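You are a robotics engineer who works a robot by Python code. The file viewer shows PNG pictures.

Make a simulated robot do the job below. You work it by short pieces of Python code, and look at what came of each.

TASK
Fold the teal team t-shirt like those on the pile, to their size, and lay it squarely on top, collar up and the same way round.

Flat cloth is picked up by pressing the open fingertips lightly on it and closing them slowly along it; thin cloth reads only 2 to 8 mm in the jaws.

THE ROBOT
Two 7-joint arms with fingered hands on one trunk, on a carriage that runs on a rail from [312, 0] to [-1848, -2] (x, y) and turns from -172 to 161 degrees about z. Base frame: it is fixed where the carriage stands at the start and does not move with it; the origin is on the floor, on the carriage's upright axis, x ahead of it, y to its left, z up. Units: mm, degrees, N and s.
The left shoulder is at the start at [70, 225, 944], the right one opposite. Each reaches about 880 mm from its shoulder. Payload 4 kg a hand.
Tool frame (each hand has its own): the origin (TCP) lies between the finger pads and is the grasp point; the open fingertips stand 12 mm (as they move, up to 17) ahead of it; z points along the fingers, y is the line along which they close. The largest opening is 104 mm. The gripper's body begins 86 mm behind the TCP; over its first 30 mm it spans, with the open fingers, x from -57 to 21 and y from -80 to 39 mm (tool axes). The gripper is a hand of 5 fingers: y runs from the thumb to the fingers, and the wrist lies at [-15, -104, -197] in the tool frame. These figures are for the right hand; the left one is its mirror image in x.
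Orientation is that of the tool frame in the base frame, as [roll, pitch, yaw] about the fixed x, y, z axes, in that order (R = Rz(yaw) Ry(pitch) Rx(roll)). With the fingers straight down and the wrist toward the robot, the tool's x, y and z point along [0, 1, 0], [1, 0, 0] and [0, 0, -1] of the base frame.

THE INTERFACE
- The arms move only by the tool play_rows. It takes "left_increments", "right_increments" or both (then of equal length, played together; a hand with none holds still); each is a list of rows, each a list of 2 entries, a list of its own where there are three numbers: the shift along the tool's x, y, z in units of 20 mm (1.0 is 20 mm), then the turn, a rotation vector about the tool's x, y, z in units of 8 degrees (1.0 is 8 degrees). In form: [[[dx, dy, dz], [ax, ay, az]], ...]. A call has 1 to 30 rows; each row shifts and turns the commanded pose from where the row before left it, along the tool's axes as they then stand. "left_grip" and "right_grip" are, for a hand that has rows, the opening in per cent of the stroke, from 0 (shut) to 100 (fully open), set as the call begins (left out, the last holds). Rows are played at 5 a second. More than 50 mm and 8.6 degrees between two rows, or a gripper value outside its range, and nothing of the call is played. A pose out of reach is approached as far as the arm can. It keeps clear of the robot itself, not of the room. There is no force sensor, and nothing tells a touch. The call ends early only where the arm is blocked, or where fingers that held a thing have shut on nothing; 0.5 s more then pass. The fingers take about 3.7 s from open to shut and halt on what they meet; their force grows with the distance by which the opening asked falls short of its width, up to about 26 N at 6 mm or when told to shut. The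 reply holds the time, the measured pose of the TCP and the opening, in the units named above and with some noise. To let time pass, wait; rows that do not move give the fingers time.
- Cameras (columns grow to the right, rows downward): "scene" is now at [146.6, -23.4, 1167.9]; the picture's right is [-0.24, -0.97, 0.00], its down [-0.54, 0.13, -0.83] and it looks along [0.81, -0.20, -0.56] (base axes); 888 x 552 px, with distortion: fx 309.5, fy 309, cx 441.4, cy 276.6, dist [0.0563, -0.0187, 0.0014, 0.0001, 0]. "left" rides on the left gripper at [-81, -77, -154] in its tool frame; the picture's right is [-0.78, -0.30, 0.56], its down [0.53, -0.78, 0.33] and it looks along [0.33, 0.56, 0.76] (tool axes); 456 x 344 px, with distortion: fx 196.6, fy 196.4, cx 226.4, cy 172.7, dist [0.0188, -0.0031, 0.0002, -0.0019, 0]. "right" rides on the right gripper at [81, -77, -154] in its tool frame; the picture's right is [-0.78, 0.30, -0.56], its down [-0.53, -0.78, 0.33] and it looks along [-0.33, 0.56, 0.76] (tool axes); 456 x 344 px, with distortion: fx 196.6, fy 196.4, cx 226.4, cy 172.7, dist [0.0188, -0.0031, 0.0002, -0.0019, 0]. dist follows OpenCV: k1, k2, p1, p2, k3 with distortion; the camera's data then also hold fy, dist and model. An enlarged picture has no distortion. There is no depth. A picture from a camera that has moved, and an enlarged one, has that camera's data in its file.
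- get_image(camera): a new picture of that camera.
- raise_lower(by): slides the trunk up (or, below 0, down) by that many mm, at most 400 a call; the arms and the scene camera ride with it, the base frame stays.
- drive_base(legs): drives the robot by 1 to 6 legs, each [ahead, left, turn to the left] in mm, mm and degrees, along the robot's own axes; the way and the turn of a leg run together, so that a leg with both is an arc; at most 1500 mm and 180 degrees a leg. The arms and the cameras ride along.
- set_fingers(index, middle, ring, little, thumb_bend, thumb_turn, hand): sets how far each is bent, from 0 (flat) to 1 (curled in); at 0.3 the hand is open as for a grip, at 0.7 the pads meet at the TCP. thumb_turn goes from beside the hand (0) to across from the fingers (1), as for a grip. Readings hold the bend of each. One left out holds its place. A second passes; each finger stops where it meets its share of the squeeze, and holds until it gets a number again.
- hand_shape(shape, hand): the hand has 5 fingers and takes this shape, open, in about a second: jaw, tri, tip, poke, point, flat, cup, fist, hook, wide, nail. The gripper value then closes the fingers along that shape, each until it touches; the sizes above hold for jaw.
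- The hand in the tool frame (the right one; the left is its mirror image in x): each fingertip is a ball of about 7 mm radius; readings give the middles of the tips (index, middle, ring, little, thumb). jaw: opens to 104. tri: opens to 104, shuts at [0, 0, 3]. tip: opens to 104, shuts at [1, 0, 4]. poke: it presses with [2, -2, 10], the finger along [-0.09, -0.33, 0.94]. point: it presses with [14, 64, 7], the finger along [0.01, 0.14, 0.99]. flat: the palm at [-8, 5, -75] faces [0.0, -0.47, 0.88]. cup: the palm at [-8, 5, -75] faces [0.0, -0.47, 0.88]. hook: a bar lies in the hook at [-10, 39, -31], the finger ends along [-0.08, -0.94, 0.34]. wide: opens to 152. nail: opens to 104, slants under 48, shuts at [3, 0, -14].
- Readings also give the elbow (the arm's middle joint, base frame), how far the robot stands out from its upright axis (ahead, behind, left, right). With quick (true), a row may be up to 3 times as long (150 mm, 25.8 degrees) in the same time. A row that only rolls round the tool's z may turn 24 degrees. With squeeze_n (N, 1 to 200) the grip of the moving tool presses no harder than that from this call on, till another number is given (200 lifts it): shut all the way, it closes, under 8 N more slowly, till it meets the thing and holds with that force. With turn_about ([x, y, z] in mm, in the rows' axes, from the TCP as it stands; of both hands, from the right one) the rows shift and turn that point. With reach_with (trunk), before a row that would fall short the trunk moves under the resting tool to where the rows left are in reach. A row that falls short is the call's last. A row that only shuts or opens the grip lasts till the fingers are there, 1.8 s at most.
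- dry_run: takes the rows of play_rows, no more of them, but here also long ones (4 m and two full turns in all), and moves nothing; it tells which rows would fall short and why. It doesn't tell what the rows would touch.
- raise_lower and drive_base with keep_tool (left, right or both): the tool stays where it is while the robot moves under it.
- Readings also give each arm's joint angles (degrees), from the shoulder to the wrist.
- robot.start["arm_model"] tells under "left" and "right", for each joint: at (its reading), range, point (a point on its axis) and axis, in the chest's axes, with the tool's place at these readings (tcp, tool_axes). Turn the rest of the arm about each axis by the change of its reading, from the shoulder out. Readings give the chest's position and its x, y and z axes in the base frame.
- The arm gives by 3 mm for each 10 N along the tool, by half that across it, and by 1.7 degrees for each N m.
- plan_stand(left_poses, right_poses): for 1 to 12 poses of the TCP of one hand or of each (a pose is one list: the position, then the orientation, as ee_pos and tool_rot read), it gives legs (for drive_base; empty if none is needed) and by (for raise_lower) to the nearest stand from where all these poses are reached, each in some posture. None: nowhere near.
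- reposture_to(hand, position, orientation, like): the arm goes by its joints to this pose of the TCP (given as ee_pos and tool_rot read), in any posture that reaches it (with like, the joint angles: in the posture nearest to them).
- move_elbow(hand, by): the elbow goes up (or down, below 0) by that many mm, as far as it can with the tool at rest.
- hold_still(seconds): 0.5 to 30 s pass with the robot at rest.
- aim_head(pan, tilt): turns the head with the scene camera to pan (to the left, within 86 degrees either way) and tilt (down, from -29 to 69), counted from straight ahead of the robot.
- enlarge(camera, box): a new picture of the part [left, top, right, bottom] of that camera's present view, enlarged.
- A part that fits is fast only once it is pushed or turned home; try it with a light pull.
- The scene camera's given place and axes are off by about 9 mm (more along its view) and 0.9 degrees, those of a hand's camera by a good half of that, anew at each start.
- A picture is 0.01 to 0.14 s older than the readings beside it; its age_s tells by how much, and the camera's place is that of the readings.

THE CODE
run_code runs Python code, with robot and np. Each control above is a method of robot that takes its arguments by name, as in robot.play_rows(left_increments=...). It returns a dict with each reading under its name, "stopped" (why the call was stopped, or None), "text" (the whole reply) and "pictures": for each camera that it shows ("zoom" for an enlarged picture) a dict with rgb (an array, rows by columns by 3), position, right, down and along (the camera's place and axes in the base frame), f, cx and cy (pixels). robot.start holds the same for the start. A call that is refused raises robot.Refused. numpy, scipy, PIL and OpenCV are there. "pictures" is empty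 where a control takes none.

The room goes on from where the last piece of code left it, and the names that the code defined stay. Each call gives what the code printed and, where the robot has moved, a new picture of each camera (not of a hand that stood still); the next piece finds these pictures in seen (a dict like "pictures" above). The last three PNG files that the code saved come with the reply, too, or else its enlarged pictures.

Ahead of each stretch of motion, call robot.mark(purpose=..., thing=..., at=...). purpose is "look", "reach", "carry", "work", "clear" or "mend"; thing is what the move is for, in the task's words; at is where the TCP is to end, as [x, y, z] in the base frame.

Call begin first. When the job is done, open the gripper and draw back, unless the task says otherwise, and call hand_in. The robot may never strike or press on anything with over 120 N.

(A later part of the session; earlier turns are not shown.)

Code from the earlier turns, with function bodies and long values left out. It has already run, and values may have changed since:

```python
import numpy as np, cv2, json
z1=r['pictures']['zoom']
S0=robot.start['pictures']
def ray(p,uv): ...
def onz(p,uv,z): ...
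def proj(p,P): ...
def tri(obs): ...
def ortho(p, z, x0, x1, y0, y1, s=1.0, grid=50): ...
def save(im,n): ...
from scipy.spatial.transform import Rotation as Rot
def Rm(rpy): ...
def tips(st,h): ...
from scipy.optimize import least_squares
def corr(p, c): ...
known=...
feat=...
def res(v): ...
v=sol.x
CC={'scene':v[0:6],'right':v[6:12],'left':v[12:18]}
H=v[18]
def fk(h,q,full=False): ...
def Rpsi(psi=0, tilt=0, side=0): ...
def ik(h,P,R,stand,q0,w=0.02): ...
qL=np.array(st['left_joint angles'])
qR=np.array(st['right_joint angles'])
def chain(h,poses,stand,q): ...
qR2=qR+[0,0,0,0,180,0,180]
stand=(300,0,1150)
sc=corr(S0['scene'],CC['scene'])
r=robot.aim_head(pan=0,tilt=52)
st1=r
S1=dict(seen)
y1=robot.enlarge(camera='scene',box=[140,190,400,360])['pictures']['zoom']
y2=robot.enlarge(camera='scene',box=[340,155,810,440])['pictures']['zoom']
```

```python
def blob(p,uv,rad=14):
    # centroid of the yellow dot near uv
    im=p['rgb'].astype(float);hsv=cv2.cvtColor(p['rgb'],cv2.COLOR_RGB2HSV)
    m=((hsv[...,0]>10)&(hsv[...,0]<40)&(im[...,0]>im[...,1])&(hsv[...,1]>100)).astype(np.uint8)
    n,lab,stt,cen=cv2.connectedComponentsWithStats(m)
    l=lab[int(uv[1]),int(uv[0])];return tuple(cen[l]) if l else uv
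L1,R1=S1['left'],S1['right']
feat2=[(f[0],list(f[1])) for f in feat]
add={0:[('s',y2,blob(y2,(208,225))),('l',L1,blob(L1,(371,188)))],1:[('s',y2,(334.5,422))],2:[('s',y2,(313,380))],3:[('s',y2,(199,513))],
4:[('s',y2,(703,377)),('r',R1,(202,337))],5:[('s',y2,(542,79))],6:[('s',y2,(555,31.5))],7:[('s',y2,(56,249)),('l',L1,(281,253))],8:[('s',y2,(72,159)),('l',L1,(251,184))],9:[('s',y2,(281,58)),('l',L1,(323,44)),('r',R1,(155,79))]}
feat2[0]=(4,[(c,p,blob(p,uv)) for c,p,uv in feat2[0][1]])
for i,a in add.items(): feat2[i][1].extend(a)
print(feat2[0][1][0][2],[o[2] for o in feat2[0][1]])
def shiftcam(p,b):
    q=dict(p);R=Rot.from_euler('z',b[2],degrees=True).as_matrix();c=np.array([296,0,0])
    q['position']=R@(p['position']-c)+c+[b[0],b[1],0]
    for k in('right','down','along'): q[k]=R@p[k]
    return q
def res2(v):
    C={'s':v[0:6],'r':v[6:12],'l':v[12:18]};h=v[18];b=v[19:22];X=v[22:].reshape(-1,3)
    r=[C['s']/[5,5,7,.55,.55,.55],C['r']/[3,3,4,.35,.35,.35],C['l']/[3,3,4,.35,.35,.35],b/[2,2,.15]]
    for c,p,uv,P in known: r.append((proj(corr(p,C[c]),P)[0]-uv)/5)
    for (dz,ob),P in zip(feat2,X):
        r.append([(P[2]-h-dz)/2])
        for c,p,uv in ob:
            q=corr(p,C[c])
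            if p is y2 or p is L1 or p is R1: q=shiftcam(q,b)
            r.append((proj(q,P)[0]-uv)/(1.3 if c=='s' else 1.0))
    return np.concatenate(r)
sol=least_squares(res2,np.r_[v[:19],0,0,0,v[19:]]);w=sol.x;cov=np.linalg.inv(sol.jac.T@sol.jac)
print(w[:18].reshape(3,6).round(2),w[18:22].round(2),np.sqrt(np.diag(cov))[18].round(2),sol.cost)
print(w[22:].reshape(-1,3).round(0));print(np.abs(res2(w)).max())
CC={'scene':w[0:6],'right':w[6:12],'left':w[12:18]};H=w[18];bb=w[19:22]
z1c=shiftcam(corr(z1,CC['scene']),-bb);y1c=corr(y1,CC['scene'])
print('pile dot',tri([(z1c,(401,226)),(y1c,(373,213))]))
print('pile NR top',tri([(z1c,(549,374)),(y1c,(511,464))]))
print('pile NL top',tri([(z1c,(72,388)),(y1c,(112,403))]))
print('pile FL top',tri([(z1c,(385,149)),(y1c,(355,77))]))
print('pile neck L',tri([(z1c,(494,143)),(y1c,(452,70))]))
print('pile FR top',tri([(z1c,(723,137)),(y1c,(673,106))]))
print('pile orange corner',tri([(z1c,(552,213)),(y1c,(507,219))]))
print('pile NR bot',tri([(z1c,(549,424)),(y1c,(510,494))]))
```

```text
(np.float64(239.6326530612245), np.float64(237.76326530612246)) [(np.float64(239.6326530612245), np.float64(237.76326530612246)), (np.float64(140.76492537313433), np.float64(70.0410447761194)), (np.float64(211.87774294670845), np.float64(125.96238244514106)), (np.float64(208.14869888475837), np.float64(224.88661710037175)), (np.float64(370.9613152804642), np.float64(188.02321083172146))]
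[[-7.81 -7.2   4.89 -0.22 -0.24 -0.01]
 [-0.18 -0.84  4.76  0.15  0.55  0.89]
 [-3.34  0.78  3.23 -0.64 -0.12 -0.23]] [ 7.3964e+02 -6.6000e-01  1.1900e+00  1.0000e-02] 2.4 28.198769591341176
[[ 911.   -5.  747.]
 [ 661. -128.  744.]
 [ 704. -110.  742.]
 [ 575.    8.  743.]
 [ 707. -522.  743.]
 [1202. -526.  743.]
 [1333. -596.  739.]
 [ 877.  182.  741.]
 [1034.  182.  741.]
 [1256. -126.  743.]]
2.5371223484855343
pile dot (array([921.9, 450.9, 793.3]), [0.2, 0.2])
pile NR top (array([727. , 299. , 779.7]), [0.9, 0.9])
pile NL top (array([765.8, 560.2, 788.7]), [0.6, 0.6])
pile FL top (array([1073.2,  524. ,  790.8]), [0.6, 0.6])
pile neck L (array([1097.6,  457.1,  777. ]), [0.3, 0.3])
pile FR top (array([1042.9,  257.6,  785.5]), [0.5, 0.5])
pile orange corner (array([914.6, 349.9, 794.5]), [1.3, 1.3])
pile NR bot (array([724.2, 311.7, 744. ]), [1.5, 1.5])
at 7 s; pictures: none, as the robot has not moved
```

```python
stand=(296,0,1142.4)
qRn=np.array(st1['right_joint angles'])
qT,e,el=ik('right',(836,-500,900),Rpsi(),stand,np.array([87,83,-100,96,76,-45,25.]));print(qT.round(1),e,el)
for t in np.linspace(0,1,11):
    P,T,pts=fk('right',qRn+(qT-qRn)*t,True);P=P+[296,0,1142.4]
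    print(round(t,1),P.round(0),(P+T@[95,-77,-154]).round(0),(pts[5]+[296,0,1142.4]).round(0))
def rows_from(P,R,way):
    rows=[]
    for P2,R2 in way:
        d=R.T@(np.array(P2,float)-P);a=np.degrees(Rot.from_matrix(R.T@R2).as_rotvec())
        rows.append([(d/20).tolist(),(a/8).tolist()]);P=np.array(P2,float);R=R2
    return rows
from scipy.spatial.transform import Slerp
from scipy.interpolate import PchipInterpolator
def ease(n,k=0.6):
    t=np.arange(1,n+1)/n;return (1-k)*t+k*(3*t*t-2*t**3)
def spline(keys,n,k=0.6,u=None):
    P=np.array([p for p,_ in keys],float);Rs=Rot.from_matrix([r for _,r in keys])
    if u is None:
        d=np.linalg.norm(np.diff(P,axis=0),axis=1)+1e-3;u=np.r_[0,np.cumsum(d)]
    u=np.array(u,float)/u[-1];t=np.clip(ease(n,k),0,1)
    return list(zip(PchipInterpolator(u,P)(t),Slerp(u,Rs)(t).as_matrix()))
cmd={}
def sync(r,hs=('left','right')):
    for h in hs: cmd[h]=(np.array(r[h+'_ee_pos'],float),Rm(r[h+'_tool_rot']))
def show(r):
    print('t',r['time'],'stopped',r['stopped'])
    for h in('left','right'):
        print(h,r[h+'_ee_pos'],r[h+'_tool_rot'],'gap',r[h+'_finger_gap'],'dev',(np.array(r[h+'_ee_pos'])-cmd[h][0]).round(1),'q',np.round(r[h+'_joint angles']))
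        print('   tips',r[h+'_fingertips'],'z',tips(r,h)[:,2].round(1))
def play(left=None,right=None,dry=False,**kw):
    a={}
    if left is not None:a['left_increments']=rows_from(*cmd['left'],left)
    if right is not None:a['right_increments']=rows_from(*cmd['right'],right)
    if dry: 
        r=robot.dry_run(**a);print(r['text']);return r
    r=robot.play_rows(**a,**kw)
    if left is not None:cmd['left']=(np.array(left[-1][0],float),left[-1][1])
    if right is not None:cmd['right']=(np.array(right[-1][0],float),right[-1][1])
    global last;last=r
    return r
sync(st1)
```

```text
[ 89.9  84.7 -97.5  96.7  79.1 -46.5  16.6] 0.002838357703103852 [ 417.11912427 -561.70026354 1139.65210665]
0.0 [ 833. -321. 1063.] [ 756. -226. 1217.] [ 728. -336. 1260.]
0.1 [ 822. -251. 1065.] [ 777. -239. 1256.] [ 736. -352. 1245.]
0.2 [ 823. -205. 1103.] [ 811. -285. 1282.] [ 742. -370. 1230.]
0.3 [ 845. -195. 1156.] [ 845. -352. 1274.] [ 746. -387. 1214.]
0.4 [ 884. -227. 1200.] [ 865. -421. 1229.] [ 749. -405. 1197.]
0.5 [ 929. -292. 1213.] [ 860. -468. 1157.] [ 750. -423. 1181.]
0.6 [ 962. -373. 1185.] [ 832. -482. 1085.] [ 750. -441. 1164.]
0.7 [ 970. -448. 1121.] [ 794. -465. 1035.] [ 748. -460. 1147.]
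0.8 [ 947. -498. 1038.] [ 762. -433. 1019.] [ 744. -478. 1130.]
0.9 [ 899. -515.  958.] [ 750. -408. 1031.] [ 739. -497. 1114.]
1.0 [ 836. -500.  900.] [ 759. -405. 1054.] [ 732. -515. 1097.]
at 7 s; pictures: none, as the robot has not moved
```

```python
robot.mark(purpose='reach',thing='teal team t-shirt',at=[836,-500,790])
r=robot.reposture_to(hand='right',position=[836,-500,900],orientation=[180,0,90],like=qT.tolist())
sync(r,('right',));show(r)
if not r['stopped']:
    L=spline([cmd['left'],((836,130,790),Rpsi())],9)
    R=spline([cmd['right'],((836,-500,790),Rpsi())],9)
    r=play(L,R,left_grip=48,right_grip=48);show(r)
```

```text
t 11.6 stopped None
left [896.7, 131.5, 981.2] [180.0, 0.1, 89.8] gap 103.6 dev [-0.1  0.   0.1] q [ 86.  40. -79. 105.  56. -83.  64.]
   tips [[-5.9, 58.5, 3.0], [11.2, 59.1, 4.5], [27.8, 59.6, 0.3], [42.8, 57.2, -19.4], [0.3, -58.5, 1.3]] z [ 978.2  976.7  980.9 1000.5  979.9]
right [836.5, -500.3, 899.6] [-179.9, -0.3, 89.8] gap 103.6 dev [0. 0. 0.] q [ 85.  84. -92.  96.  79. -47.  16.]
   tips [[6.0, 57.7, 3.4], [-10.9, 58.9, 3.1], [-28.8, 59.4, -0.4], [-42.7, 58.0, -18.9], [0.2, -58.9, 1.7]] z [896.1 896.3 899.7 918.2 898. ]
t 13.9 stopped None
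left [835.2, 130.1, 790.3] [180.0, 0.1, 89.8] gap 50.0 dev [-0.8  0.1  0.3] q [ 67.  42. -90. 112.  32. -72.  79.]
   tips [[-5.8, 32.8, 4.1], [11.3, 32.4, 4.3], [26.4, 32.1, 0.5], [43.5, 34.3, -12.2], [0.6, -33.5, 3.2]] z [786.2 786.  789.8 802.4 787.1]
right [836.5, -500.0, 790.2] [-180.0, 0.5, 90.0] gap 49.2 dev [0.5 0.  0.2] q [ 74.  79. -97.  91.  71. -31.  22.]
   tips [[5.8, 31.9, 4.0], [-11.6, 31.5, 4.3], [-26.4, 32.7, -0.2], [-42.8, 34.1, -12.3], [0.8, -32.5, 2.7]] z [786.1 786.  790.6 802.9 787.5]
at 14 s; pictures: scene, right, left
```

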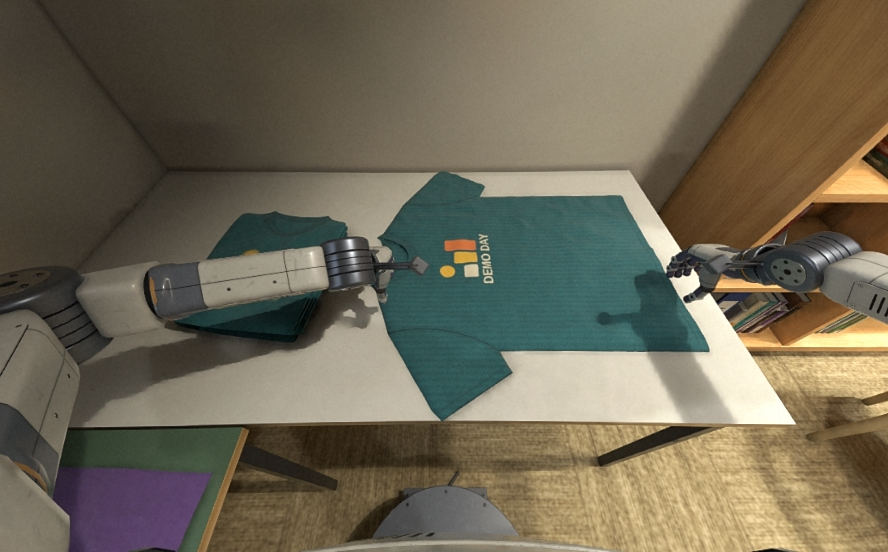

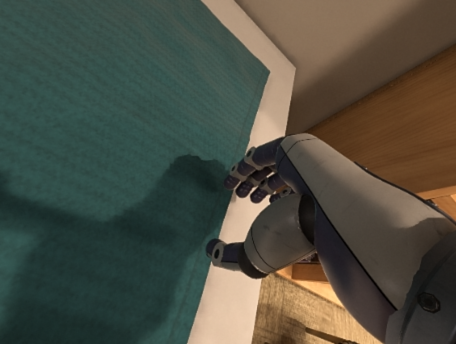

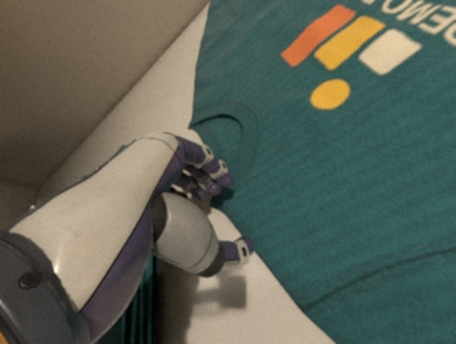

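```python
S2=dict(seen)
def cam(S,n): return corr(S[n],CC[n])
print('dot',tri([(cam(S2,'left'),blob(S2['left'],(330,94))),(cam(S1,'left'),blob(L1,(371,188))),(corr(y2,CC['scene']),blob(y2,(208,225)))]))
a=ortho(cam(S2,'left'),743,740,1060,-80,240,s=2,grid=20)
b=ortho(cam(S2,'right'),743,740,1060,-640,-320,s=2,grid=20)
for im,h,y1_ in((a,'left',240),(b,'right',-320)):
    for P in tips(last,h)[[0,1,2,4]]:
        cv2.circle(im,(int((y1_-P[1])*2),int((1060-P[0])*2)),14,(255,0,255),1)
save(np.hstack([a,b]),'o.png')
```

```text
dot (array([909.3,  -5.7, 748.8]), [0.8, 0.3, 0.7])
at 14 s; pictures: o.png
```

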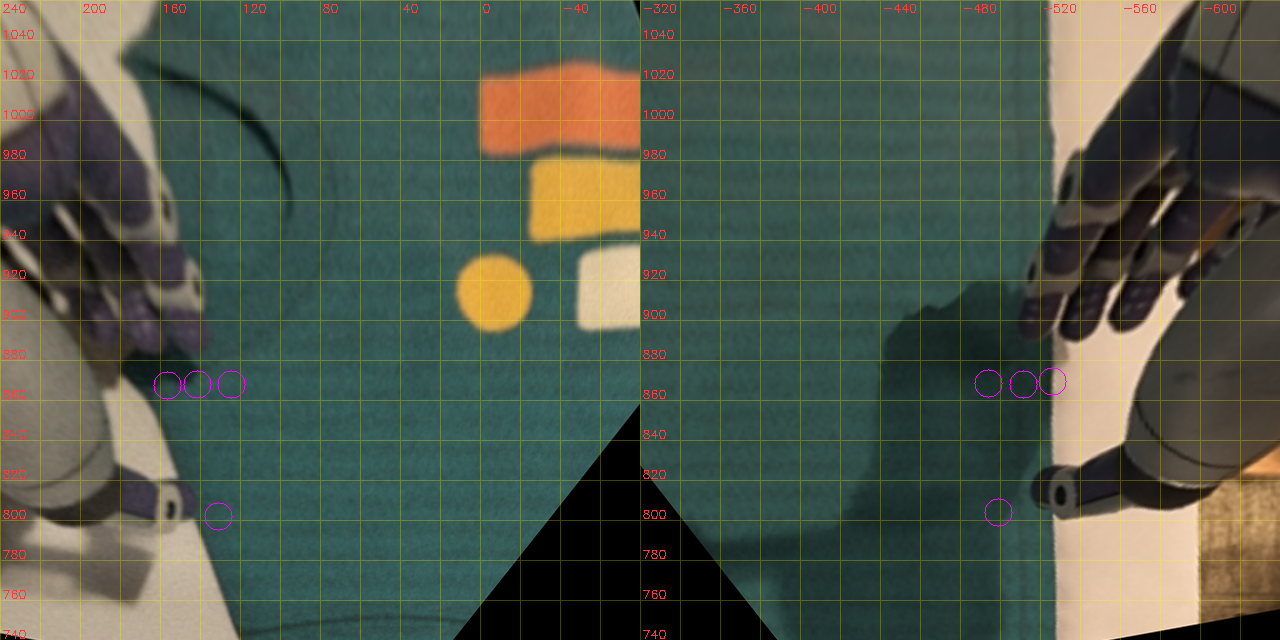

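```python
robot.mark(purpose='reach',thing='teal team t-shirt',at=[836,-500,752])
def brief(r):
    for h in('left','right'):
        print(h[0],'cmd z %.1f'%cmd[h][0][2],'dev',(np.array(r[h+'_ee_pos'])-cmd[h][0]).round(1),'rot',r[h+'_tool_rot'],'gap',r[h+'_finger_gap'],'tips',[r[h+'_fingertips'][i][1:] for i in(0,1,4)],r['stopped'])
L=spline([cmd['left'],((836,130,757),Rpsi())],4);R=spline([cmd['right'],((836,-500,757),Rpsi())],4)
r=play(L,R);brief(r)
for z in (754,751):
    if max(r[h+'_ee_pos'][2]-cmd[h][0][2] for h in cmd)>1.2: break
    r=play([((836,130,z),Rpsi())],[((836,-500,z),Rpsi())]);brief(r)
```

```text
l cmd z 757.0 dev [-0.6  0.3  0.5] rot [-179.9, 0.1, 89.8] gap 50.0 tips [[32.8, 4.1], [32.4, 4.3], [-33.5, 3.2]] None
r cmd z 757.0 dev [0.5 0.1 0.3] rot [-180.0, 0.4, 90.0] gap 49.2 tips [[31.9, 4.0], [31.5, 4.3], [-32.5, 2.7]] None
l cmd z 754.0 dev [-0.8  0.3  0.5] rot [-180.0, 0.1, 89.8] gap 50.0 tips [[32.8, 4.1], [32.4, 4.3], [-33.5, 3.2]] None
r cmd z 754.0 dev [ 0.4 -0.3  0.6] rot [-180.0, 0.5, 90.0] gap 49.2 tips [[31.9, 4.0], [31.5, 4.3], [-32.5, 2.7]] None
l cmd z 751.0 dev [-0.7  0.3  2.3] rot [179.8, 0.1, 89.8] gap 50.0 tips [[32.8, 4.1], [31.9, 2.5], [-33.5, 3.2]] None
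r cmd z 751.0 dev [ 0.4 -0.4  2.7] rot [179.8, 0.5, 90.0] gap 49.6 tips [[31.9, 4.0], [31.5, 4.3], [-32.5, 2.7]] None
at 16 s; pictures: scene, right, left
```

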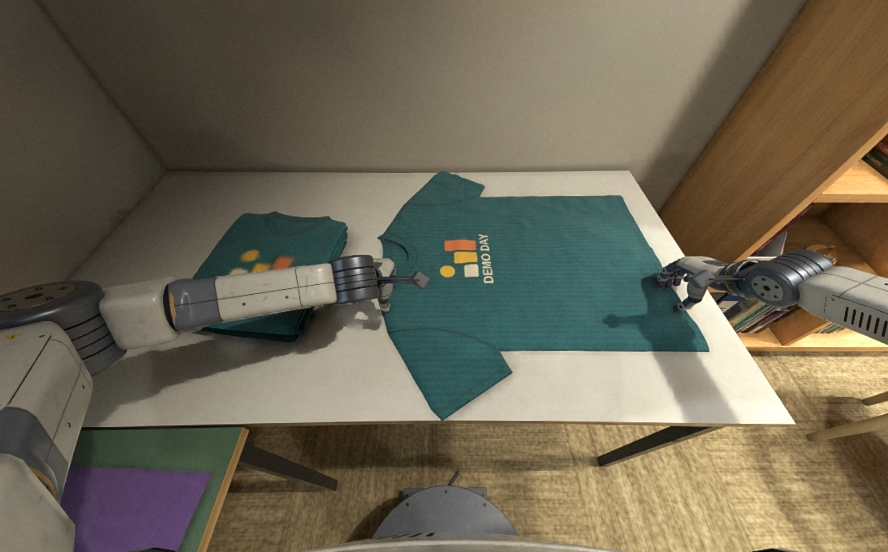

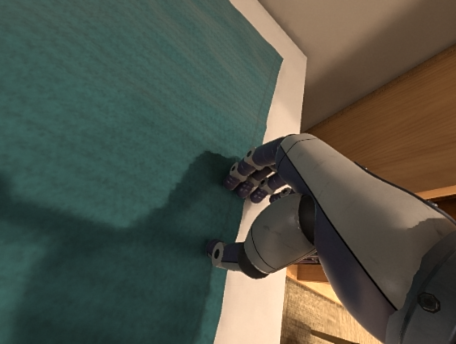

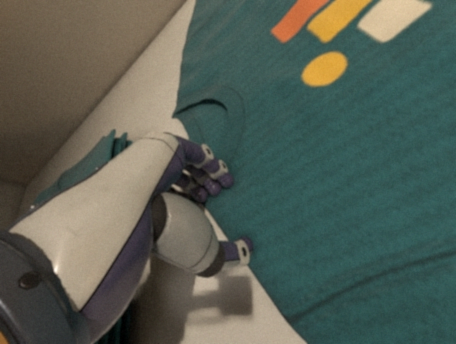

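```python
robot.mark(purpose='work',thing='teal team t-shirt',at=[836,-500,751])
r=play([((836,130,751),Rpsi(0,1.2))]*11,[((836,-500,751),Rpsi(0,1.2))]*11,left_grip=0,right_grip=0);brief(r);show(r)
def zooms(boxl=(130,110,320,300),boxr=(130,110,320,300)):
    a=robot.enlarge(camera='left',box=list(boxl))['pictures']['zoom']['rgb'];b=robot.enlarge(camera='right',box=list(boxr))['pictures']['zoom']['rgb']
    save(cv2.resize(np.hstack([a,b]),None,fx=1.4,fy=1.4,interpolation=cv2.INTER_CUBIC),'h.png')
zooms()
```

```text
l cmd z 751.0 dev [-1.3  0.1  1.6] rot [178.9, 0.2, 89.8] gap 2.4 tips [[-1.7, 3.5], [-0.2, 2.1], [-18.2, 1.4]] None
r cmd z 751.0 dev [0.9 0.  4.2] rot [178.6, 0.5, 90.0] gap 0.0 tips [[3.9, 5.1], [5.1, 4.0], [-11.0, 3.7]] None
t 19.0 stopped None
left [834.7, 130.1, 752.6] [178.9, 0.2, 89.8] gap 2.4 dev [-1.3  0.1  1.6] q [ 62.  41. -91. 109.  26. -69.  81.]
   tips [[-6.8, -1.7, 3.5], [10.0, -0.2, 2.1], [27.1, -1.0, 0.7], [43.2, 1.4, -13.0], [-0.9, -18.2, 1.4]] z [749.1 750.5 751.8 765.5 750.9]
right [836.9, -500.0, 755.2] [178.6, 0.5, 90.0] gap 0.0 dev [0.9 0.  4.2] q [ 69.  77. -98.  88.  67. -25.  27.]
   tips [[5.9, 3.9, 5.1], [-11.4, 5.1, 4.0], [-26.7, -0.4, 0.4], [-43.5, 1.9, -13.0], [1.7, -11.0, 3.7]] z [750.1 751.4 755.  768.6 751.2]
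at 19 s; pictures: scene, right, left, h.png
```

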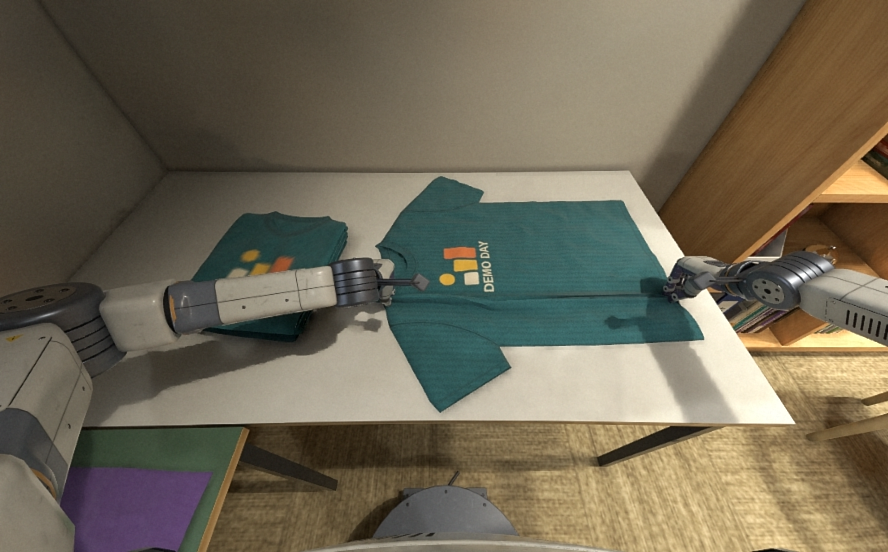

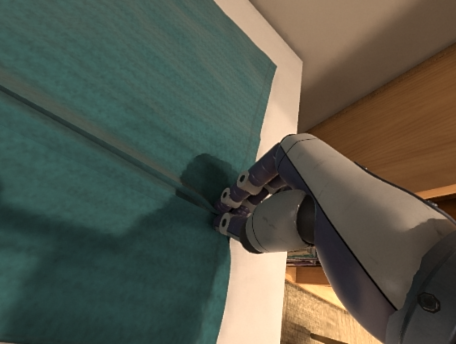

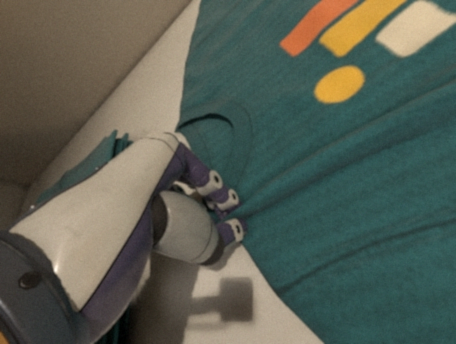

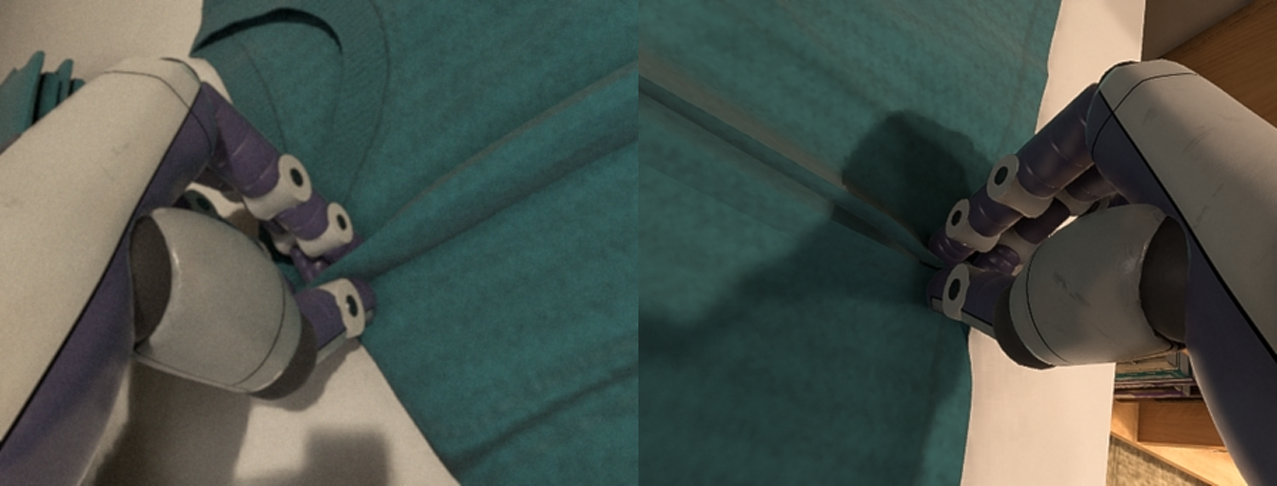

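```python
robot.mark(purpose='work',thing='teal team t-shirt',at=[860,-500,850])
L=spline([cmd['left'],((840,130,785),Rpsi()),((862,130,850),Rpsi())],8);R=spline([cmd['right'],((840,-500,785),Rpsi()),((862,-500,850),Rpsi())],8)
r=play(L,R);show(r);zooms()
```

```text
t 22.3 stopped None
left [860.9, 129.7, 850.3] [180.0, 0.1, 89.8] gap 0.0 dev [-1.1 -0.3  0.3] q [ 74.  42. -86. 111.  40. -75.  74.]
   tips [[-6.3, -0.9, 2.7], [11.0, 0.0, 3.2], [27.1, -1.0, 0.7], [43.2, 1.4, -13.0], [-1.0, -16.1, 3.0]] z [847.6 847.1 849.6 863.2 847.3]
right [861.4, -499.7, 850.7] [-179.9, 0.3, 90.2] gap 0.0 dev [-0.6  0.3  0.7] q [ 81.  79. -95.  90.  78. -40.  17.]
   tips [[7.3, 5.4, 5.2], [-12.9, 2.1, 3.8], [-26.7, -0.4, 0.4], [-43.5, 1.9, -13.0], [0.7, -7.4, 2.9]] z [845.5 847.  850.4 863.9 847.8]
at 22 s; pictures: scene, right, left, h.png
```

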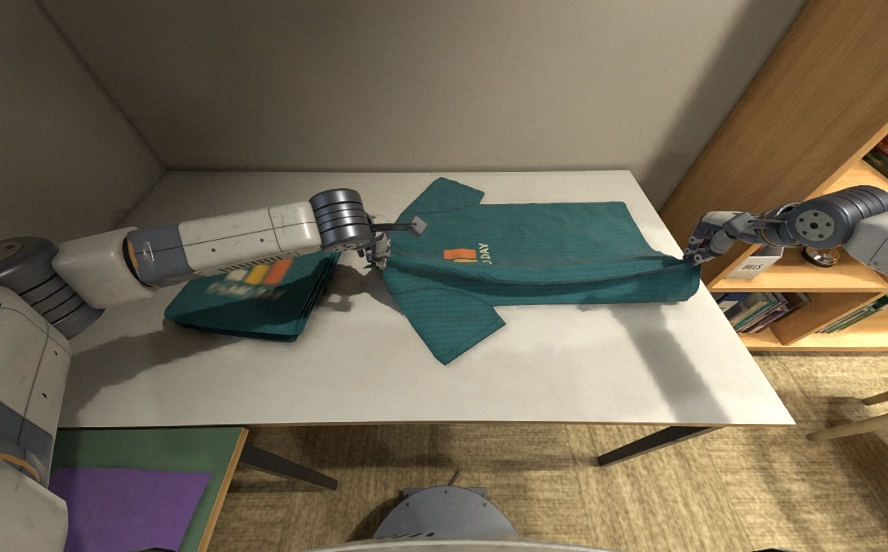

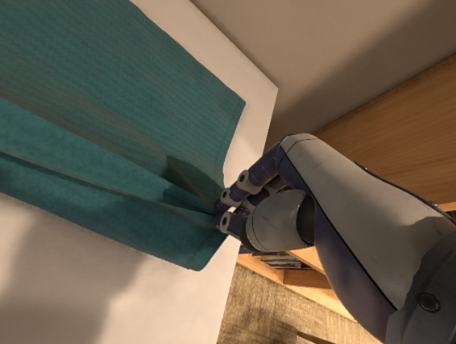

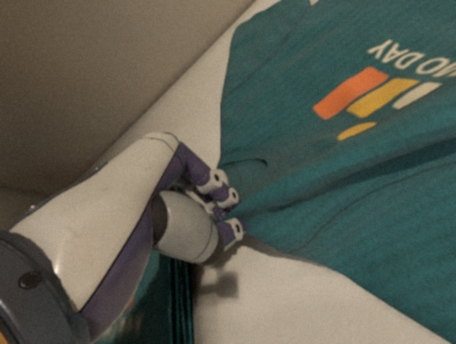

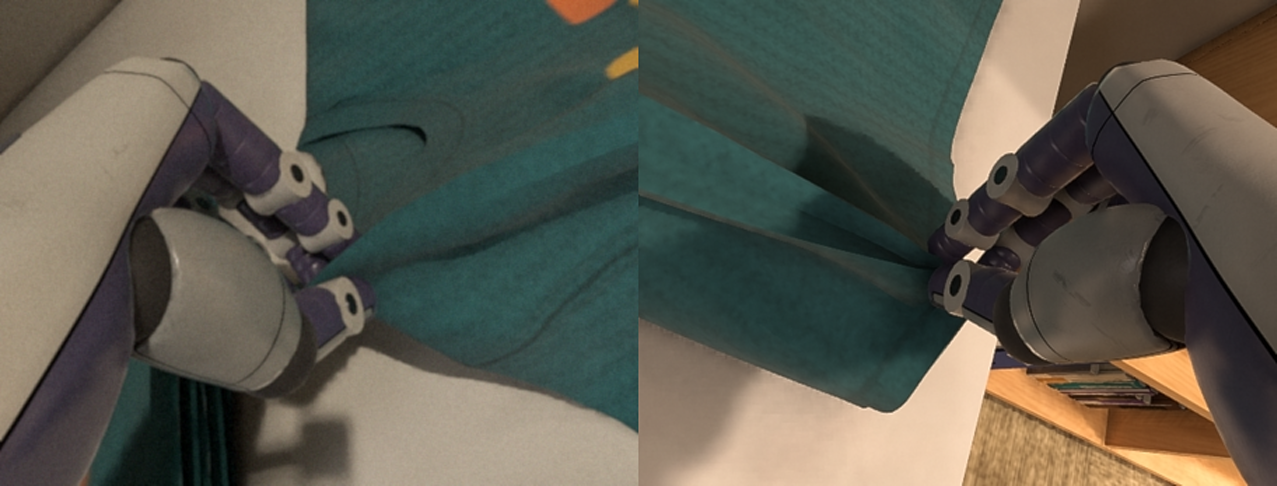

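```python
def zs(box,n='z.png'):
    p=robot.enlarge(camera='scene',box=list(box))['pictures']['zoom'];save(p['rgb'],n);return corr(p,CC['scene'])
p=zs((340,160,740,390),'z.png');p2=zs((600,200,750,320),'z2.png')
print(onz(p,[(440,318),(560,318),(700,315)],745).round(0))
```

```text
[[ 844. -204.  745.]
 [ 844. -326.  745.]
 [ 847. -469.  745.]]
at 22 s; pictures: z.png, z2.png
```

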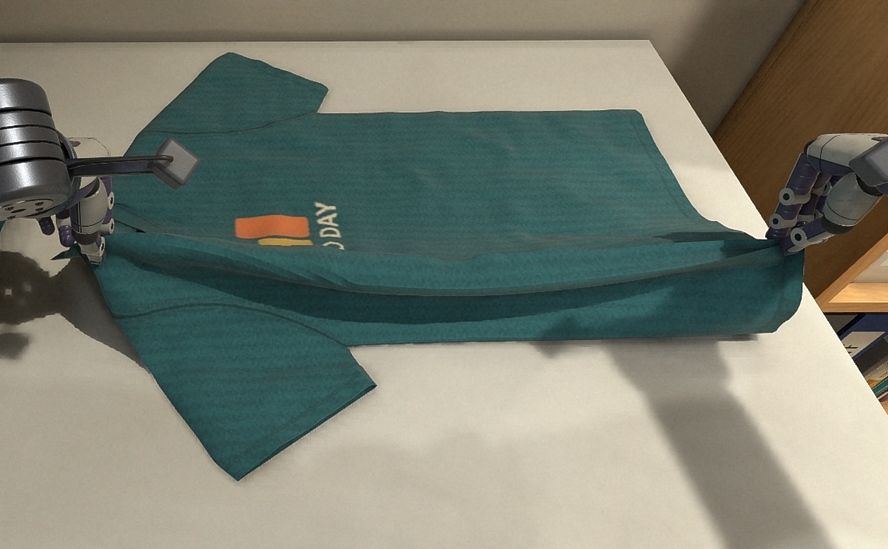

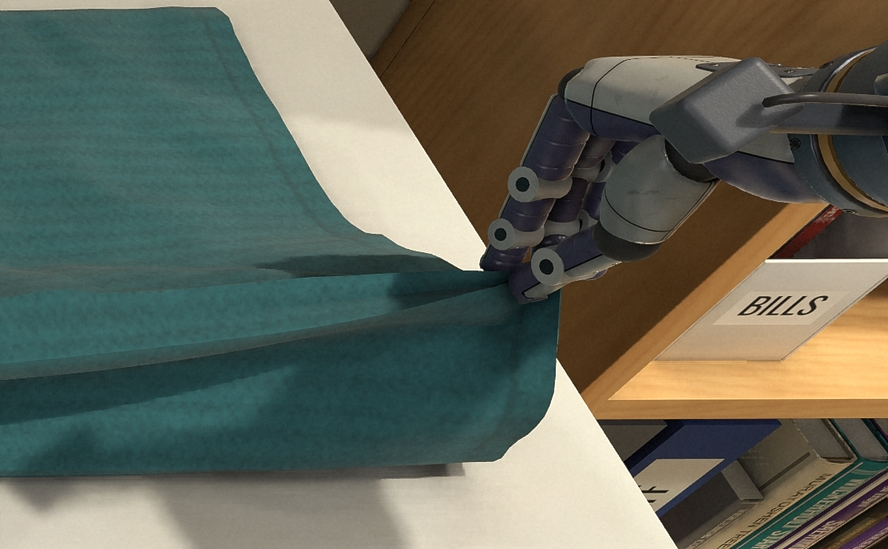

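```python
robot.mark(purpose='work',thing='teal team t-shirt',at=[945,-506,1000])
L=spline([cmd['left'],((900,134,925),Rpsi()),((945,136,1000),Rpsi())],12);R=spline([cmd['right'],((900,-504,925),Rpsi()),((945,-506,1000),Rpsi())],12)
d=play(L,R,dry=True)
r=play(L,R);show(r);p=zs((320,100,780,390),'z.png')
```

```text
every row is in reach
left fingertips at the last pose, as now bent (base frame): [[943.0, 130.0, 997.0], [944.0, 146.0, 996.0], [943.0, 163.0, 999.0], [946.0, 179.0, 1013.0], [928.0, 135.0, 998.0]]
right fingertips at the last pose, as now bent (base frame): [[949.0, -498.0, 996.0], [946.0, -518.0, 997.0], [944.0, -532.0, 1000.0], [946.0, -548.0, 1014.0], [936.0, -504.0, 998.0]]
t 25.2 stopped None
left [943.6, 135.9, 1000.1] [180.0, 0.0, 89.8] gap 0.0 dev [-1.4 -0.1  0.1] q [ 88.  36. -78.  94.  58. -80.  57.]
   tips [[-6.3, -0.9, 2.7], [11.0, 0.0, 3.2], [27.1, -1.0, 0.7], [43.2, 1.4, -13.0], [-1.0, -16.1, 3.0]] z [ 997.4  996.9  999.4 1013.1  997.1]
right [943.8, -504.7, 1000.9] [-179.9, 0.3, 90.3] gap 0.0 dev [-1.2  1.3  0.9] q [ 96.  66. -89.  71.  87. -60.   5.]
   tips [[7.3, 5.4, 5.2], [-12.9, 2.1, 3.8], [-26.7, -0.4, 0.4], [-43.5, 1.9, -13.0], [0.7, -7.4, 2.9]] z [ 995.7  997.2 1000.6 1014.1  998. ]
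at 26 s; pictures: scene, right, left, z.png
```

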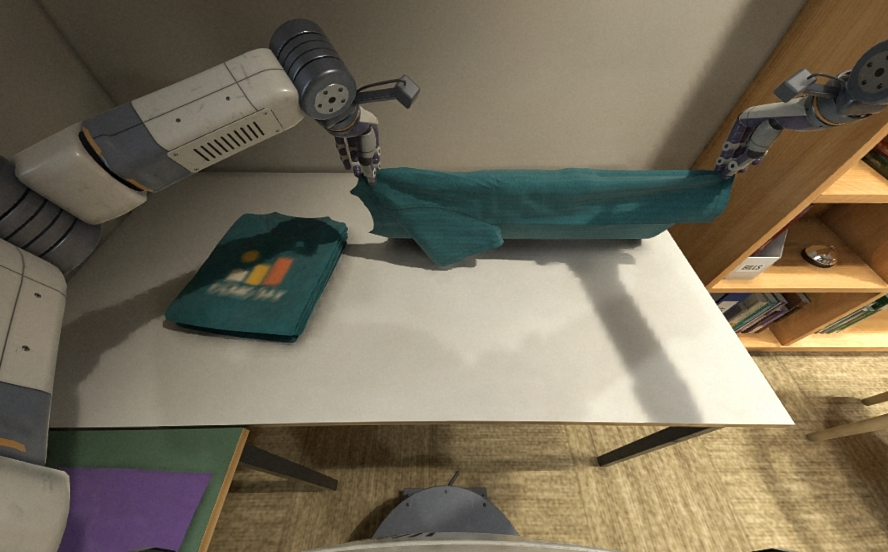

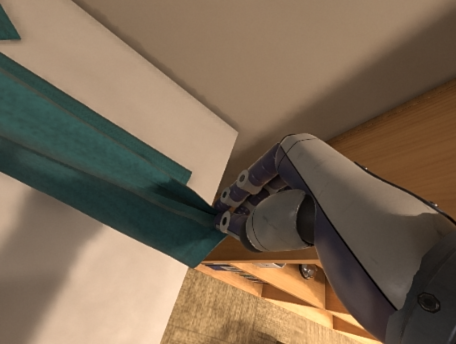

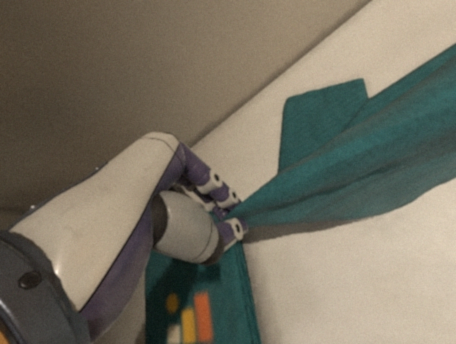

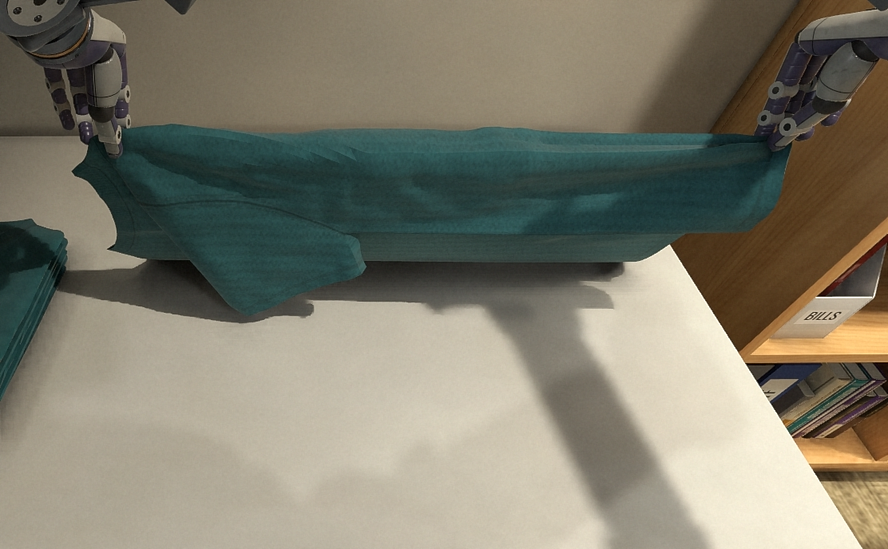

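```python
robot.mark(purpose='work',thing='teal team t-shirt',at=[675,-503,762])
kx=[(885,945),(800,858)]
L=spline([cmd['left']]+[((x,136,z),Rpsi()) for x,z in kx],14);R=spline([cmd['right']]+[((x,-506,z),Rpsi()) for x,z in kx],14)
r=play(L,R);show(r);p=zs((320,130,800,430),'z.png')
```

```text
t 29.2 stopped None
left [798.6, 136.0, 857.6] [179.9, 0.1, 89.8] gap 0.0 dev [-1.4  0.  -0.4] q [ 73.  47. -88. 124.  38. -80.  81.]
   tips [[-6.3, -0.9, 2.7], [11.0, 0.0, 3.2], [27.1, -1.0, 0.7], [43.2, 1.4, -13.0], [-1.0, -16.1, 3.0]] z [854.9 854.4 856.9 870.5 854.6]
right [799.4, -506.6, 857.6] [180.0, 0.3, 90.2] gap 0.0 dev [-0.6 -0.6 -0.4] q [ 80.  89. -95. 101.  76. -40.  18.]
   tips [[7.3, 5.4, 5.2], [-12.9, 2.1, 3.8], [-26.7, -0.4, 0.4], [-43.5, 1.9, -13.0], [0.7, -7.4, 2.9]] z [852.4 853.9 857.3 870.8 854.7]
at 30 s; pictures: scene, right, left, z.png
```

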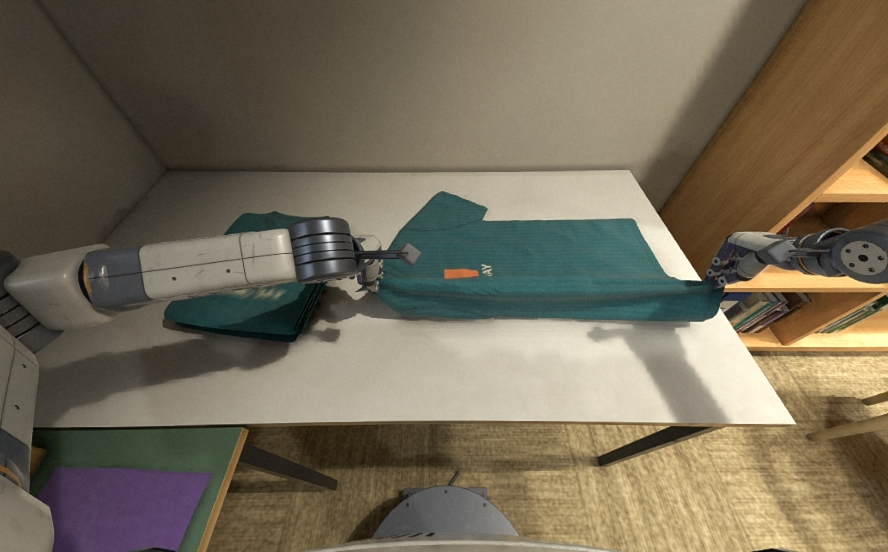

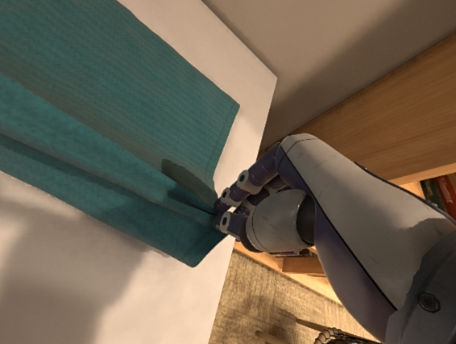

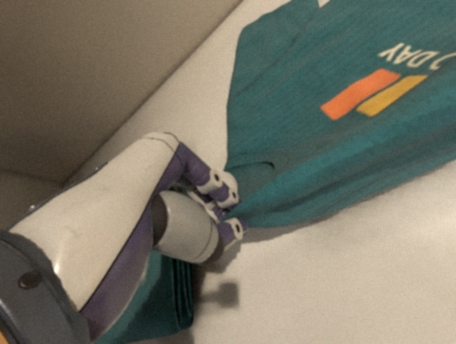

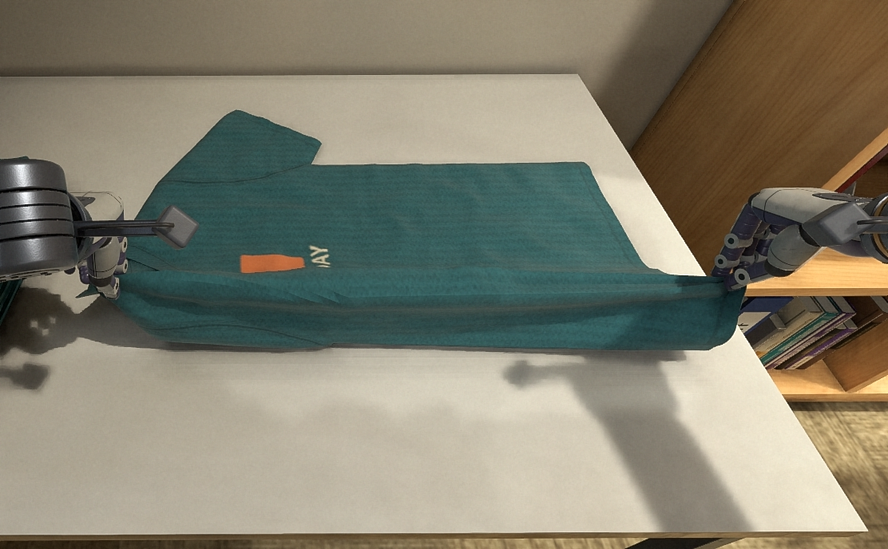

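```python
L=spline([cmd['left'],((765,136,832),Rpsi()),((715,136,790),Rpsi()),((675,134,762),Rpsi())],14)
R=spline([cmd['right'],((765,-506,832),Rpsi()),((715,-506,790),Rpsi()),((675,-504,762),Rpsi())],14)
r=play(L,R);show(r);p=zs((320,170,800,440),'z.png')
def top(z=747,box=(550,1300,-620,680),s=0.95,n='o.png',pic=None):
    p=pic or corr(robot.get_image(camera='scene')['pictures']['scene'],CC['scene'])
    save(ortho(p,z,*box,s=s),n);return p
top(box=(550,1250,-620,280),s=1.2)
```

```text
t 33.2 stopped None
left [673.3, 134.7, 762.1] [179.9, 0.1, 89.8] gap 0.0 dev [-1.7  0.7  0.1] q [ 56.  49. -99. 136.  12. -86.  95.]
   tips [[-6.3, -0.9, 2.7], [11.0, 0.0, 3.2], [27.1, -1.0, 0.7], [43.2, 1.4, -13.0], [-1.0, -16.1, 3.0]] z [759.4 758.9 761.4 775.  759.1]
right [674.4, -505.2, 761.9] [-180.0, 0.4, 90.2] gap 0.0 dev [-0.6 -1.2 -0.1] q [  75.  101. -112.  112.   52.  -20.   34.]
   tips [[7.3, 5.4, 5.2], [-12.9, 2.1, 3.8], [-26.7, -0.4, 0.4], [-43.5, 1.9, -13.0], [0.7, -7.4, 2.9]] z [756.6 758.2 761.7 775.2 759. ]
at 34 s; pictures: scene, right, left, z.png, o.png
```

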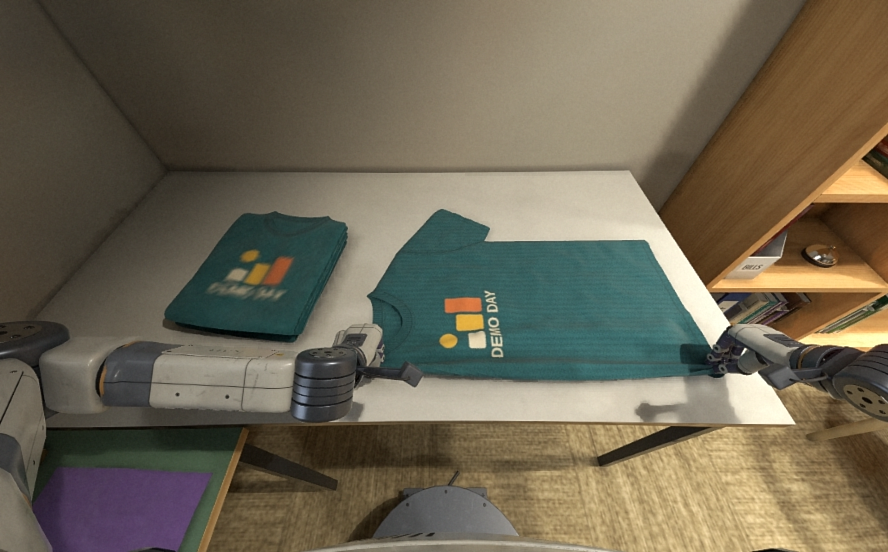

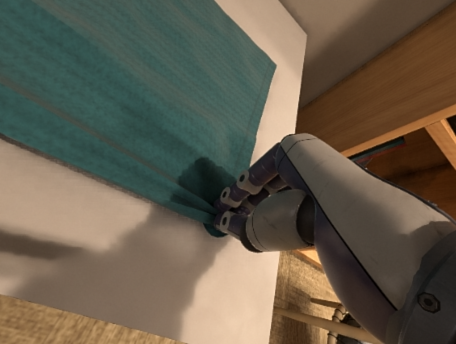

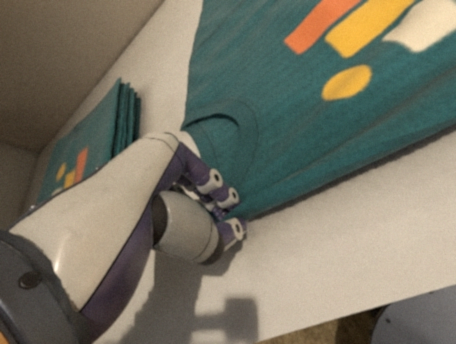

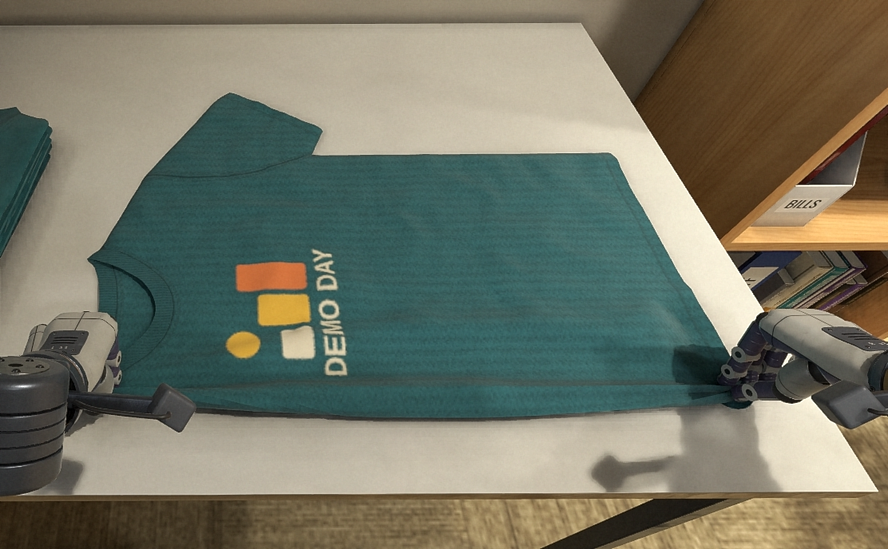

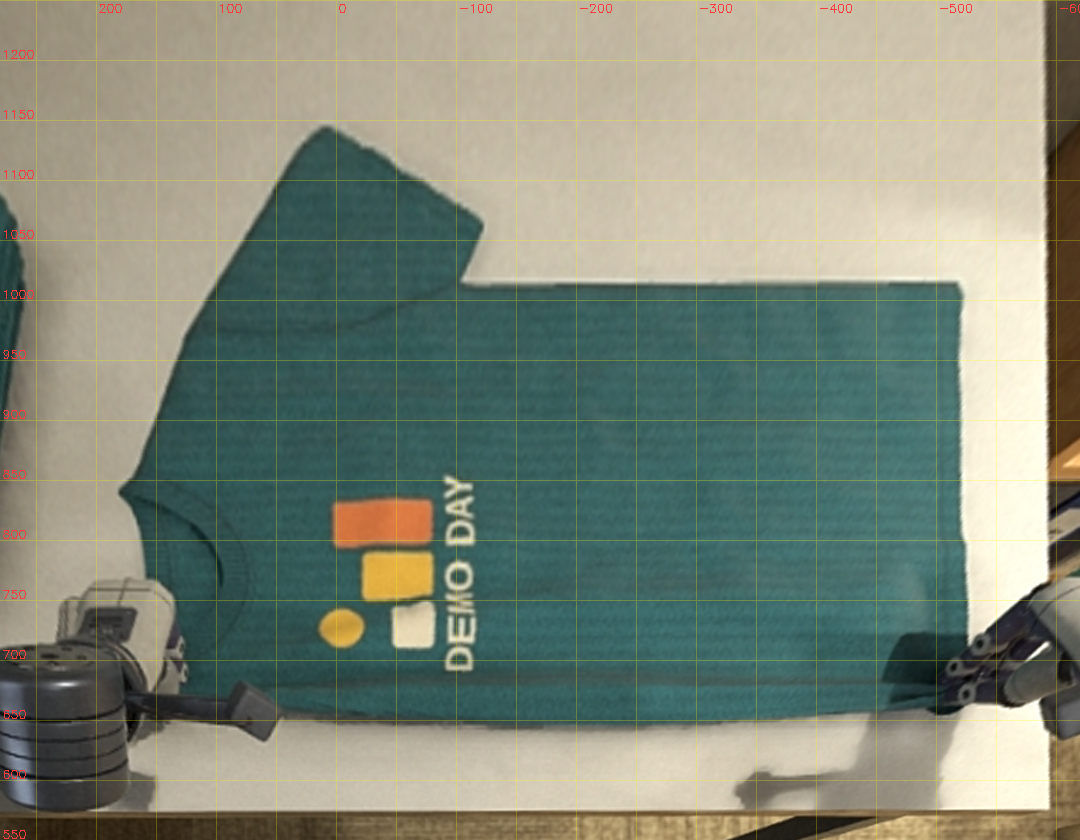

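```python
robot.mark(purpose='clear',thing='teal team t-shirt',at=[690,-502,810])
def rel(h,keys,n,hold=4,k=0.6):
    return [cmd[h]]*hold+spline([cmd[h]]+keys,n,k)
L=rel('left',[((675,134,785),Rpsi()),((700,132,815),Rpsi())],6,5)
R=rel('right',[((675,-504,785),Rpsi()),((700,-502,815),Rpsi())],6,5)
r=play(L,R,left_grip=42,right_grip=42);show(r)
p=top(box=(550,1250,-620,280),s=1.2)
```

```text
t 37.1 stopped None
left [698.6, 132.1, 815.2] [180.0, 0.1, 89.8] gap 42.4 dev [-1.4  0.1  0.2] q [ 64.  49. -94. 138.  24. -88.  92.]
   tips [[-6.8, 29.0, 4.8], [10.8, 29.0, 4.4], [27.7, 29.0, 0.7], [42.9, 30.8, -12.2], [-0.5, -29.8, 2.7]] z [810.4 810.8 814.5 827.3 812.5]
right [699.4, -502.7, 815.0] [-179.9, 0.4, 90.2] gap 43.2 dev [-0.6 -0.7  0. ] q [  75.  102. -102.  114.   66.  -29.   24.]
   tips [[6.6, 29.4, 4.1], [-11.3, 29.5, 4.4], [-28.4, 28.8, 0.7], [-42.5, 31.1, -11.6], [-0.6, -30.4, 3.1]] z [810.8 810.6 814.4 826.8 812. ]
at 37 s; pictures: scene, right, left, o.png
```

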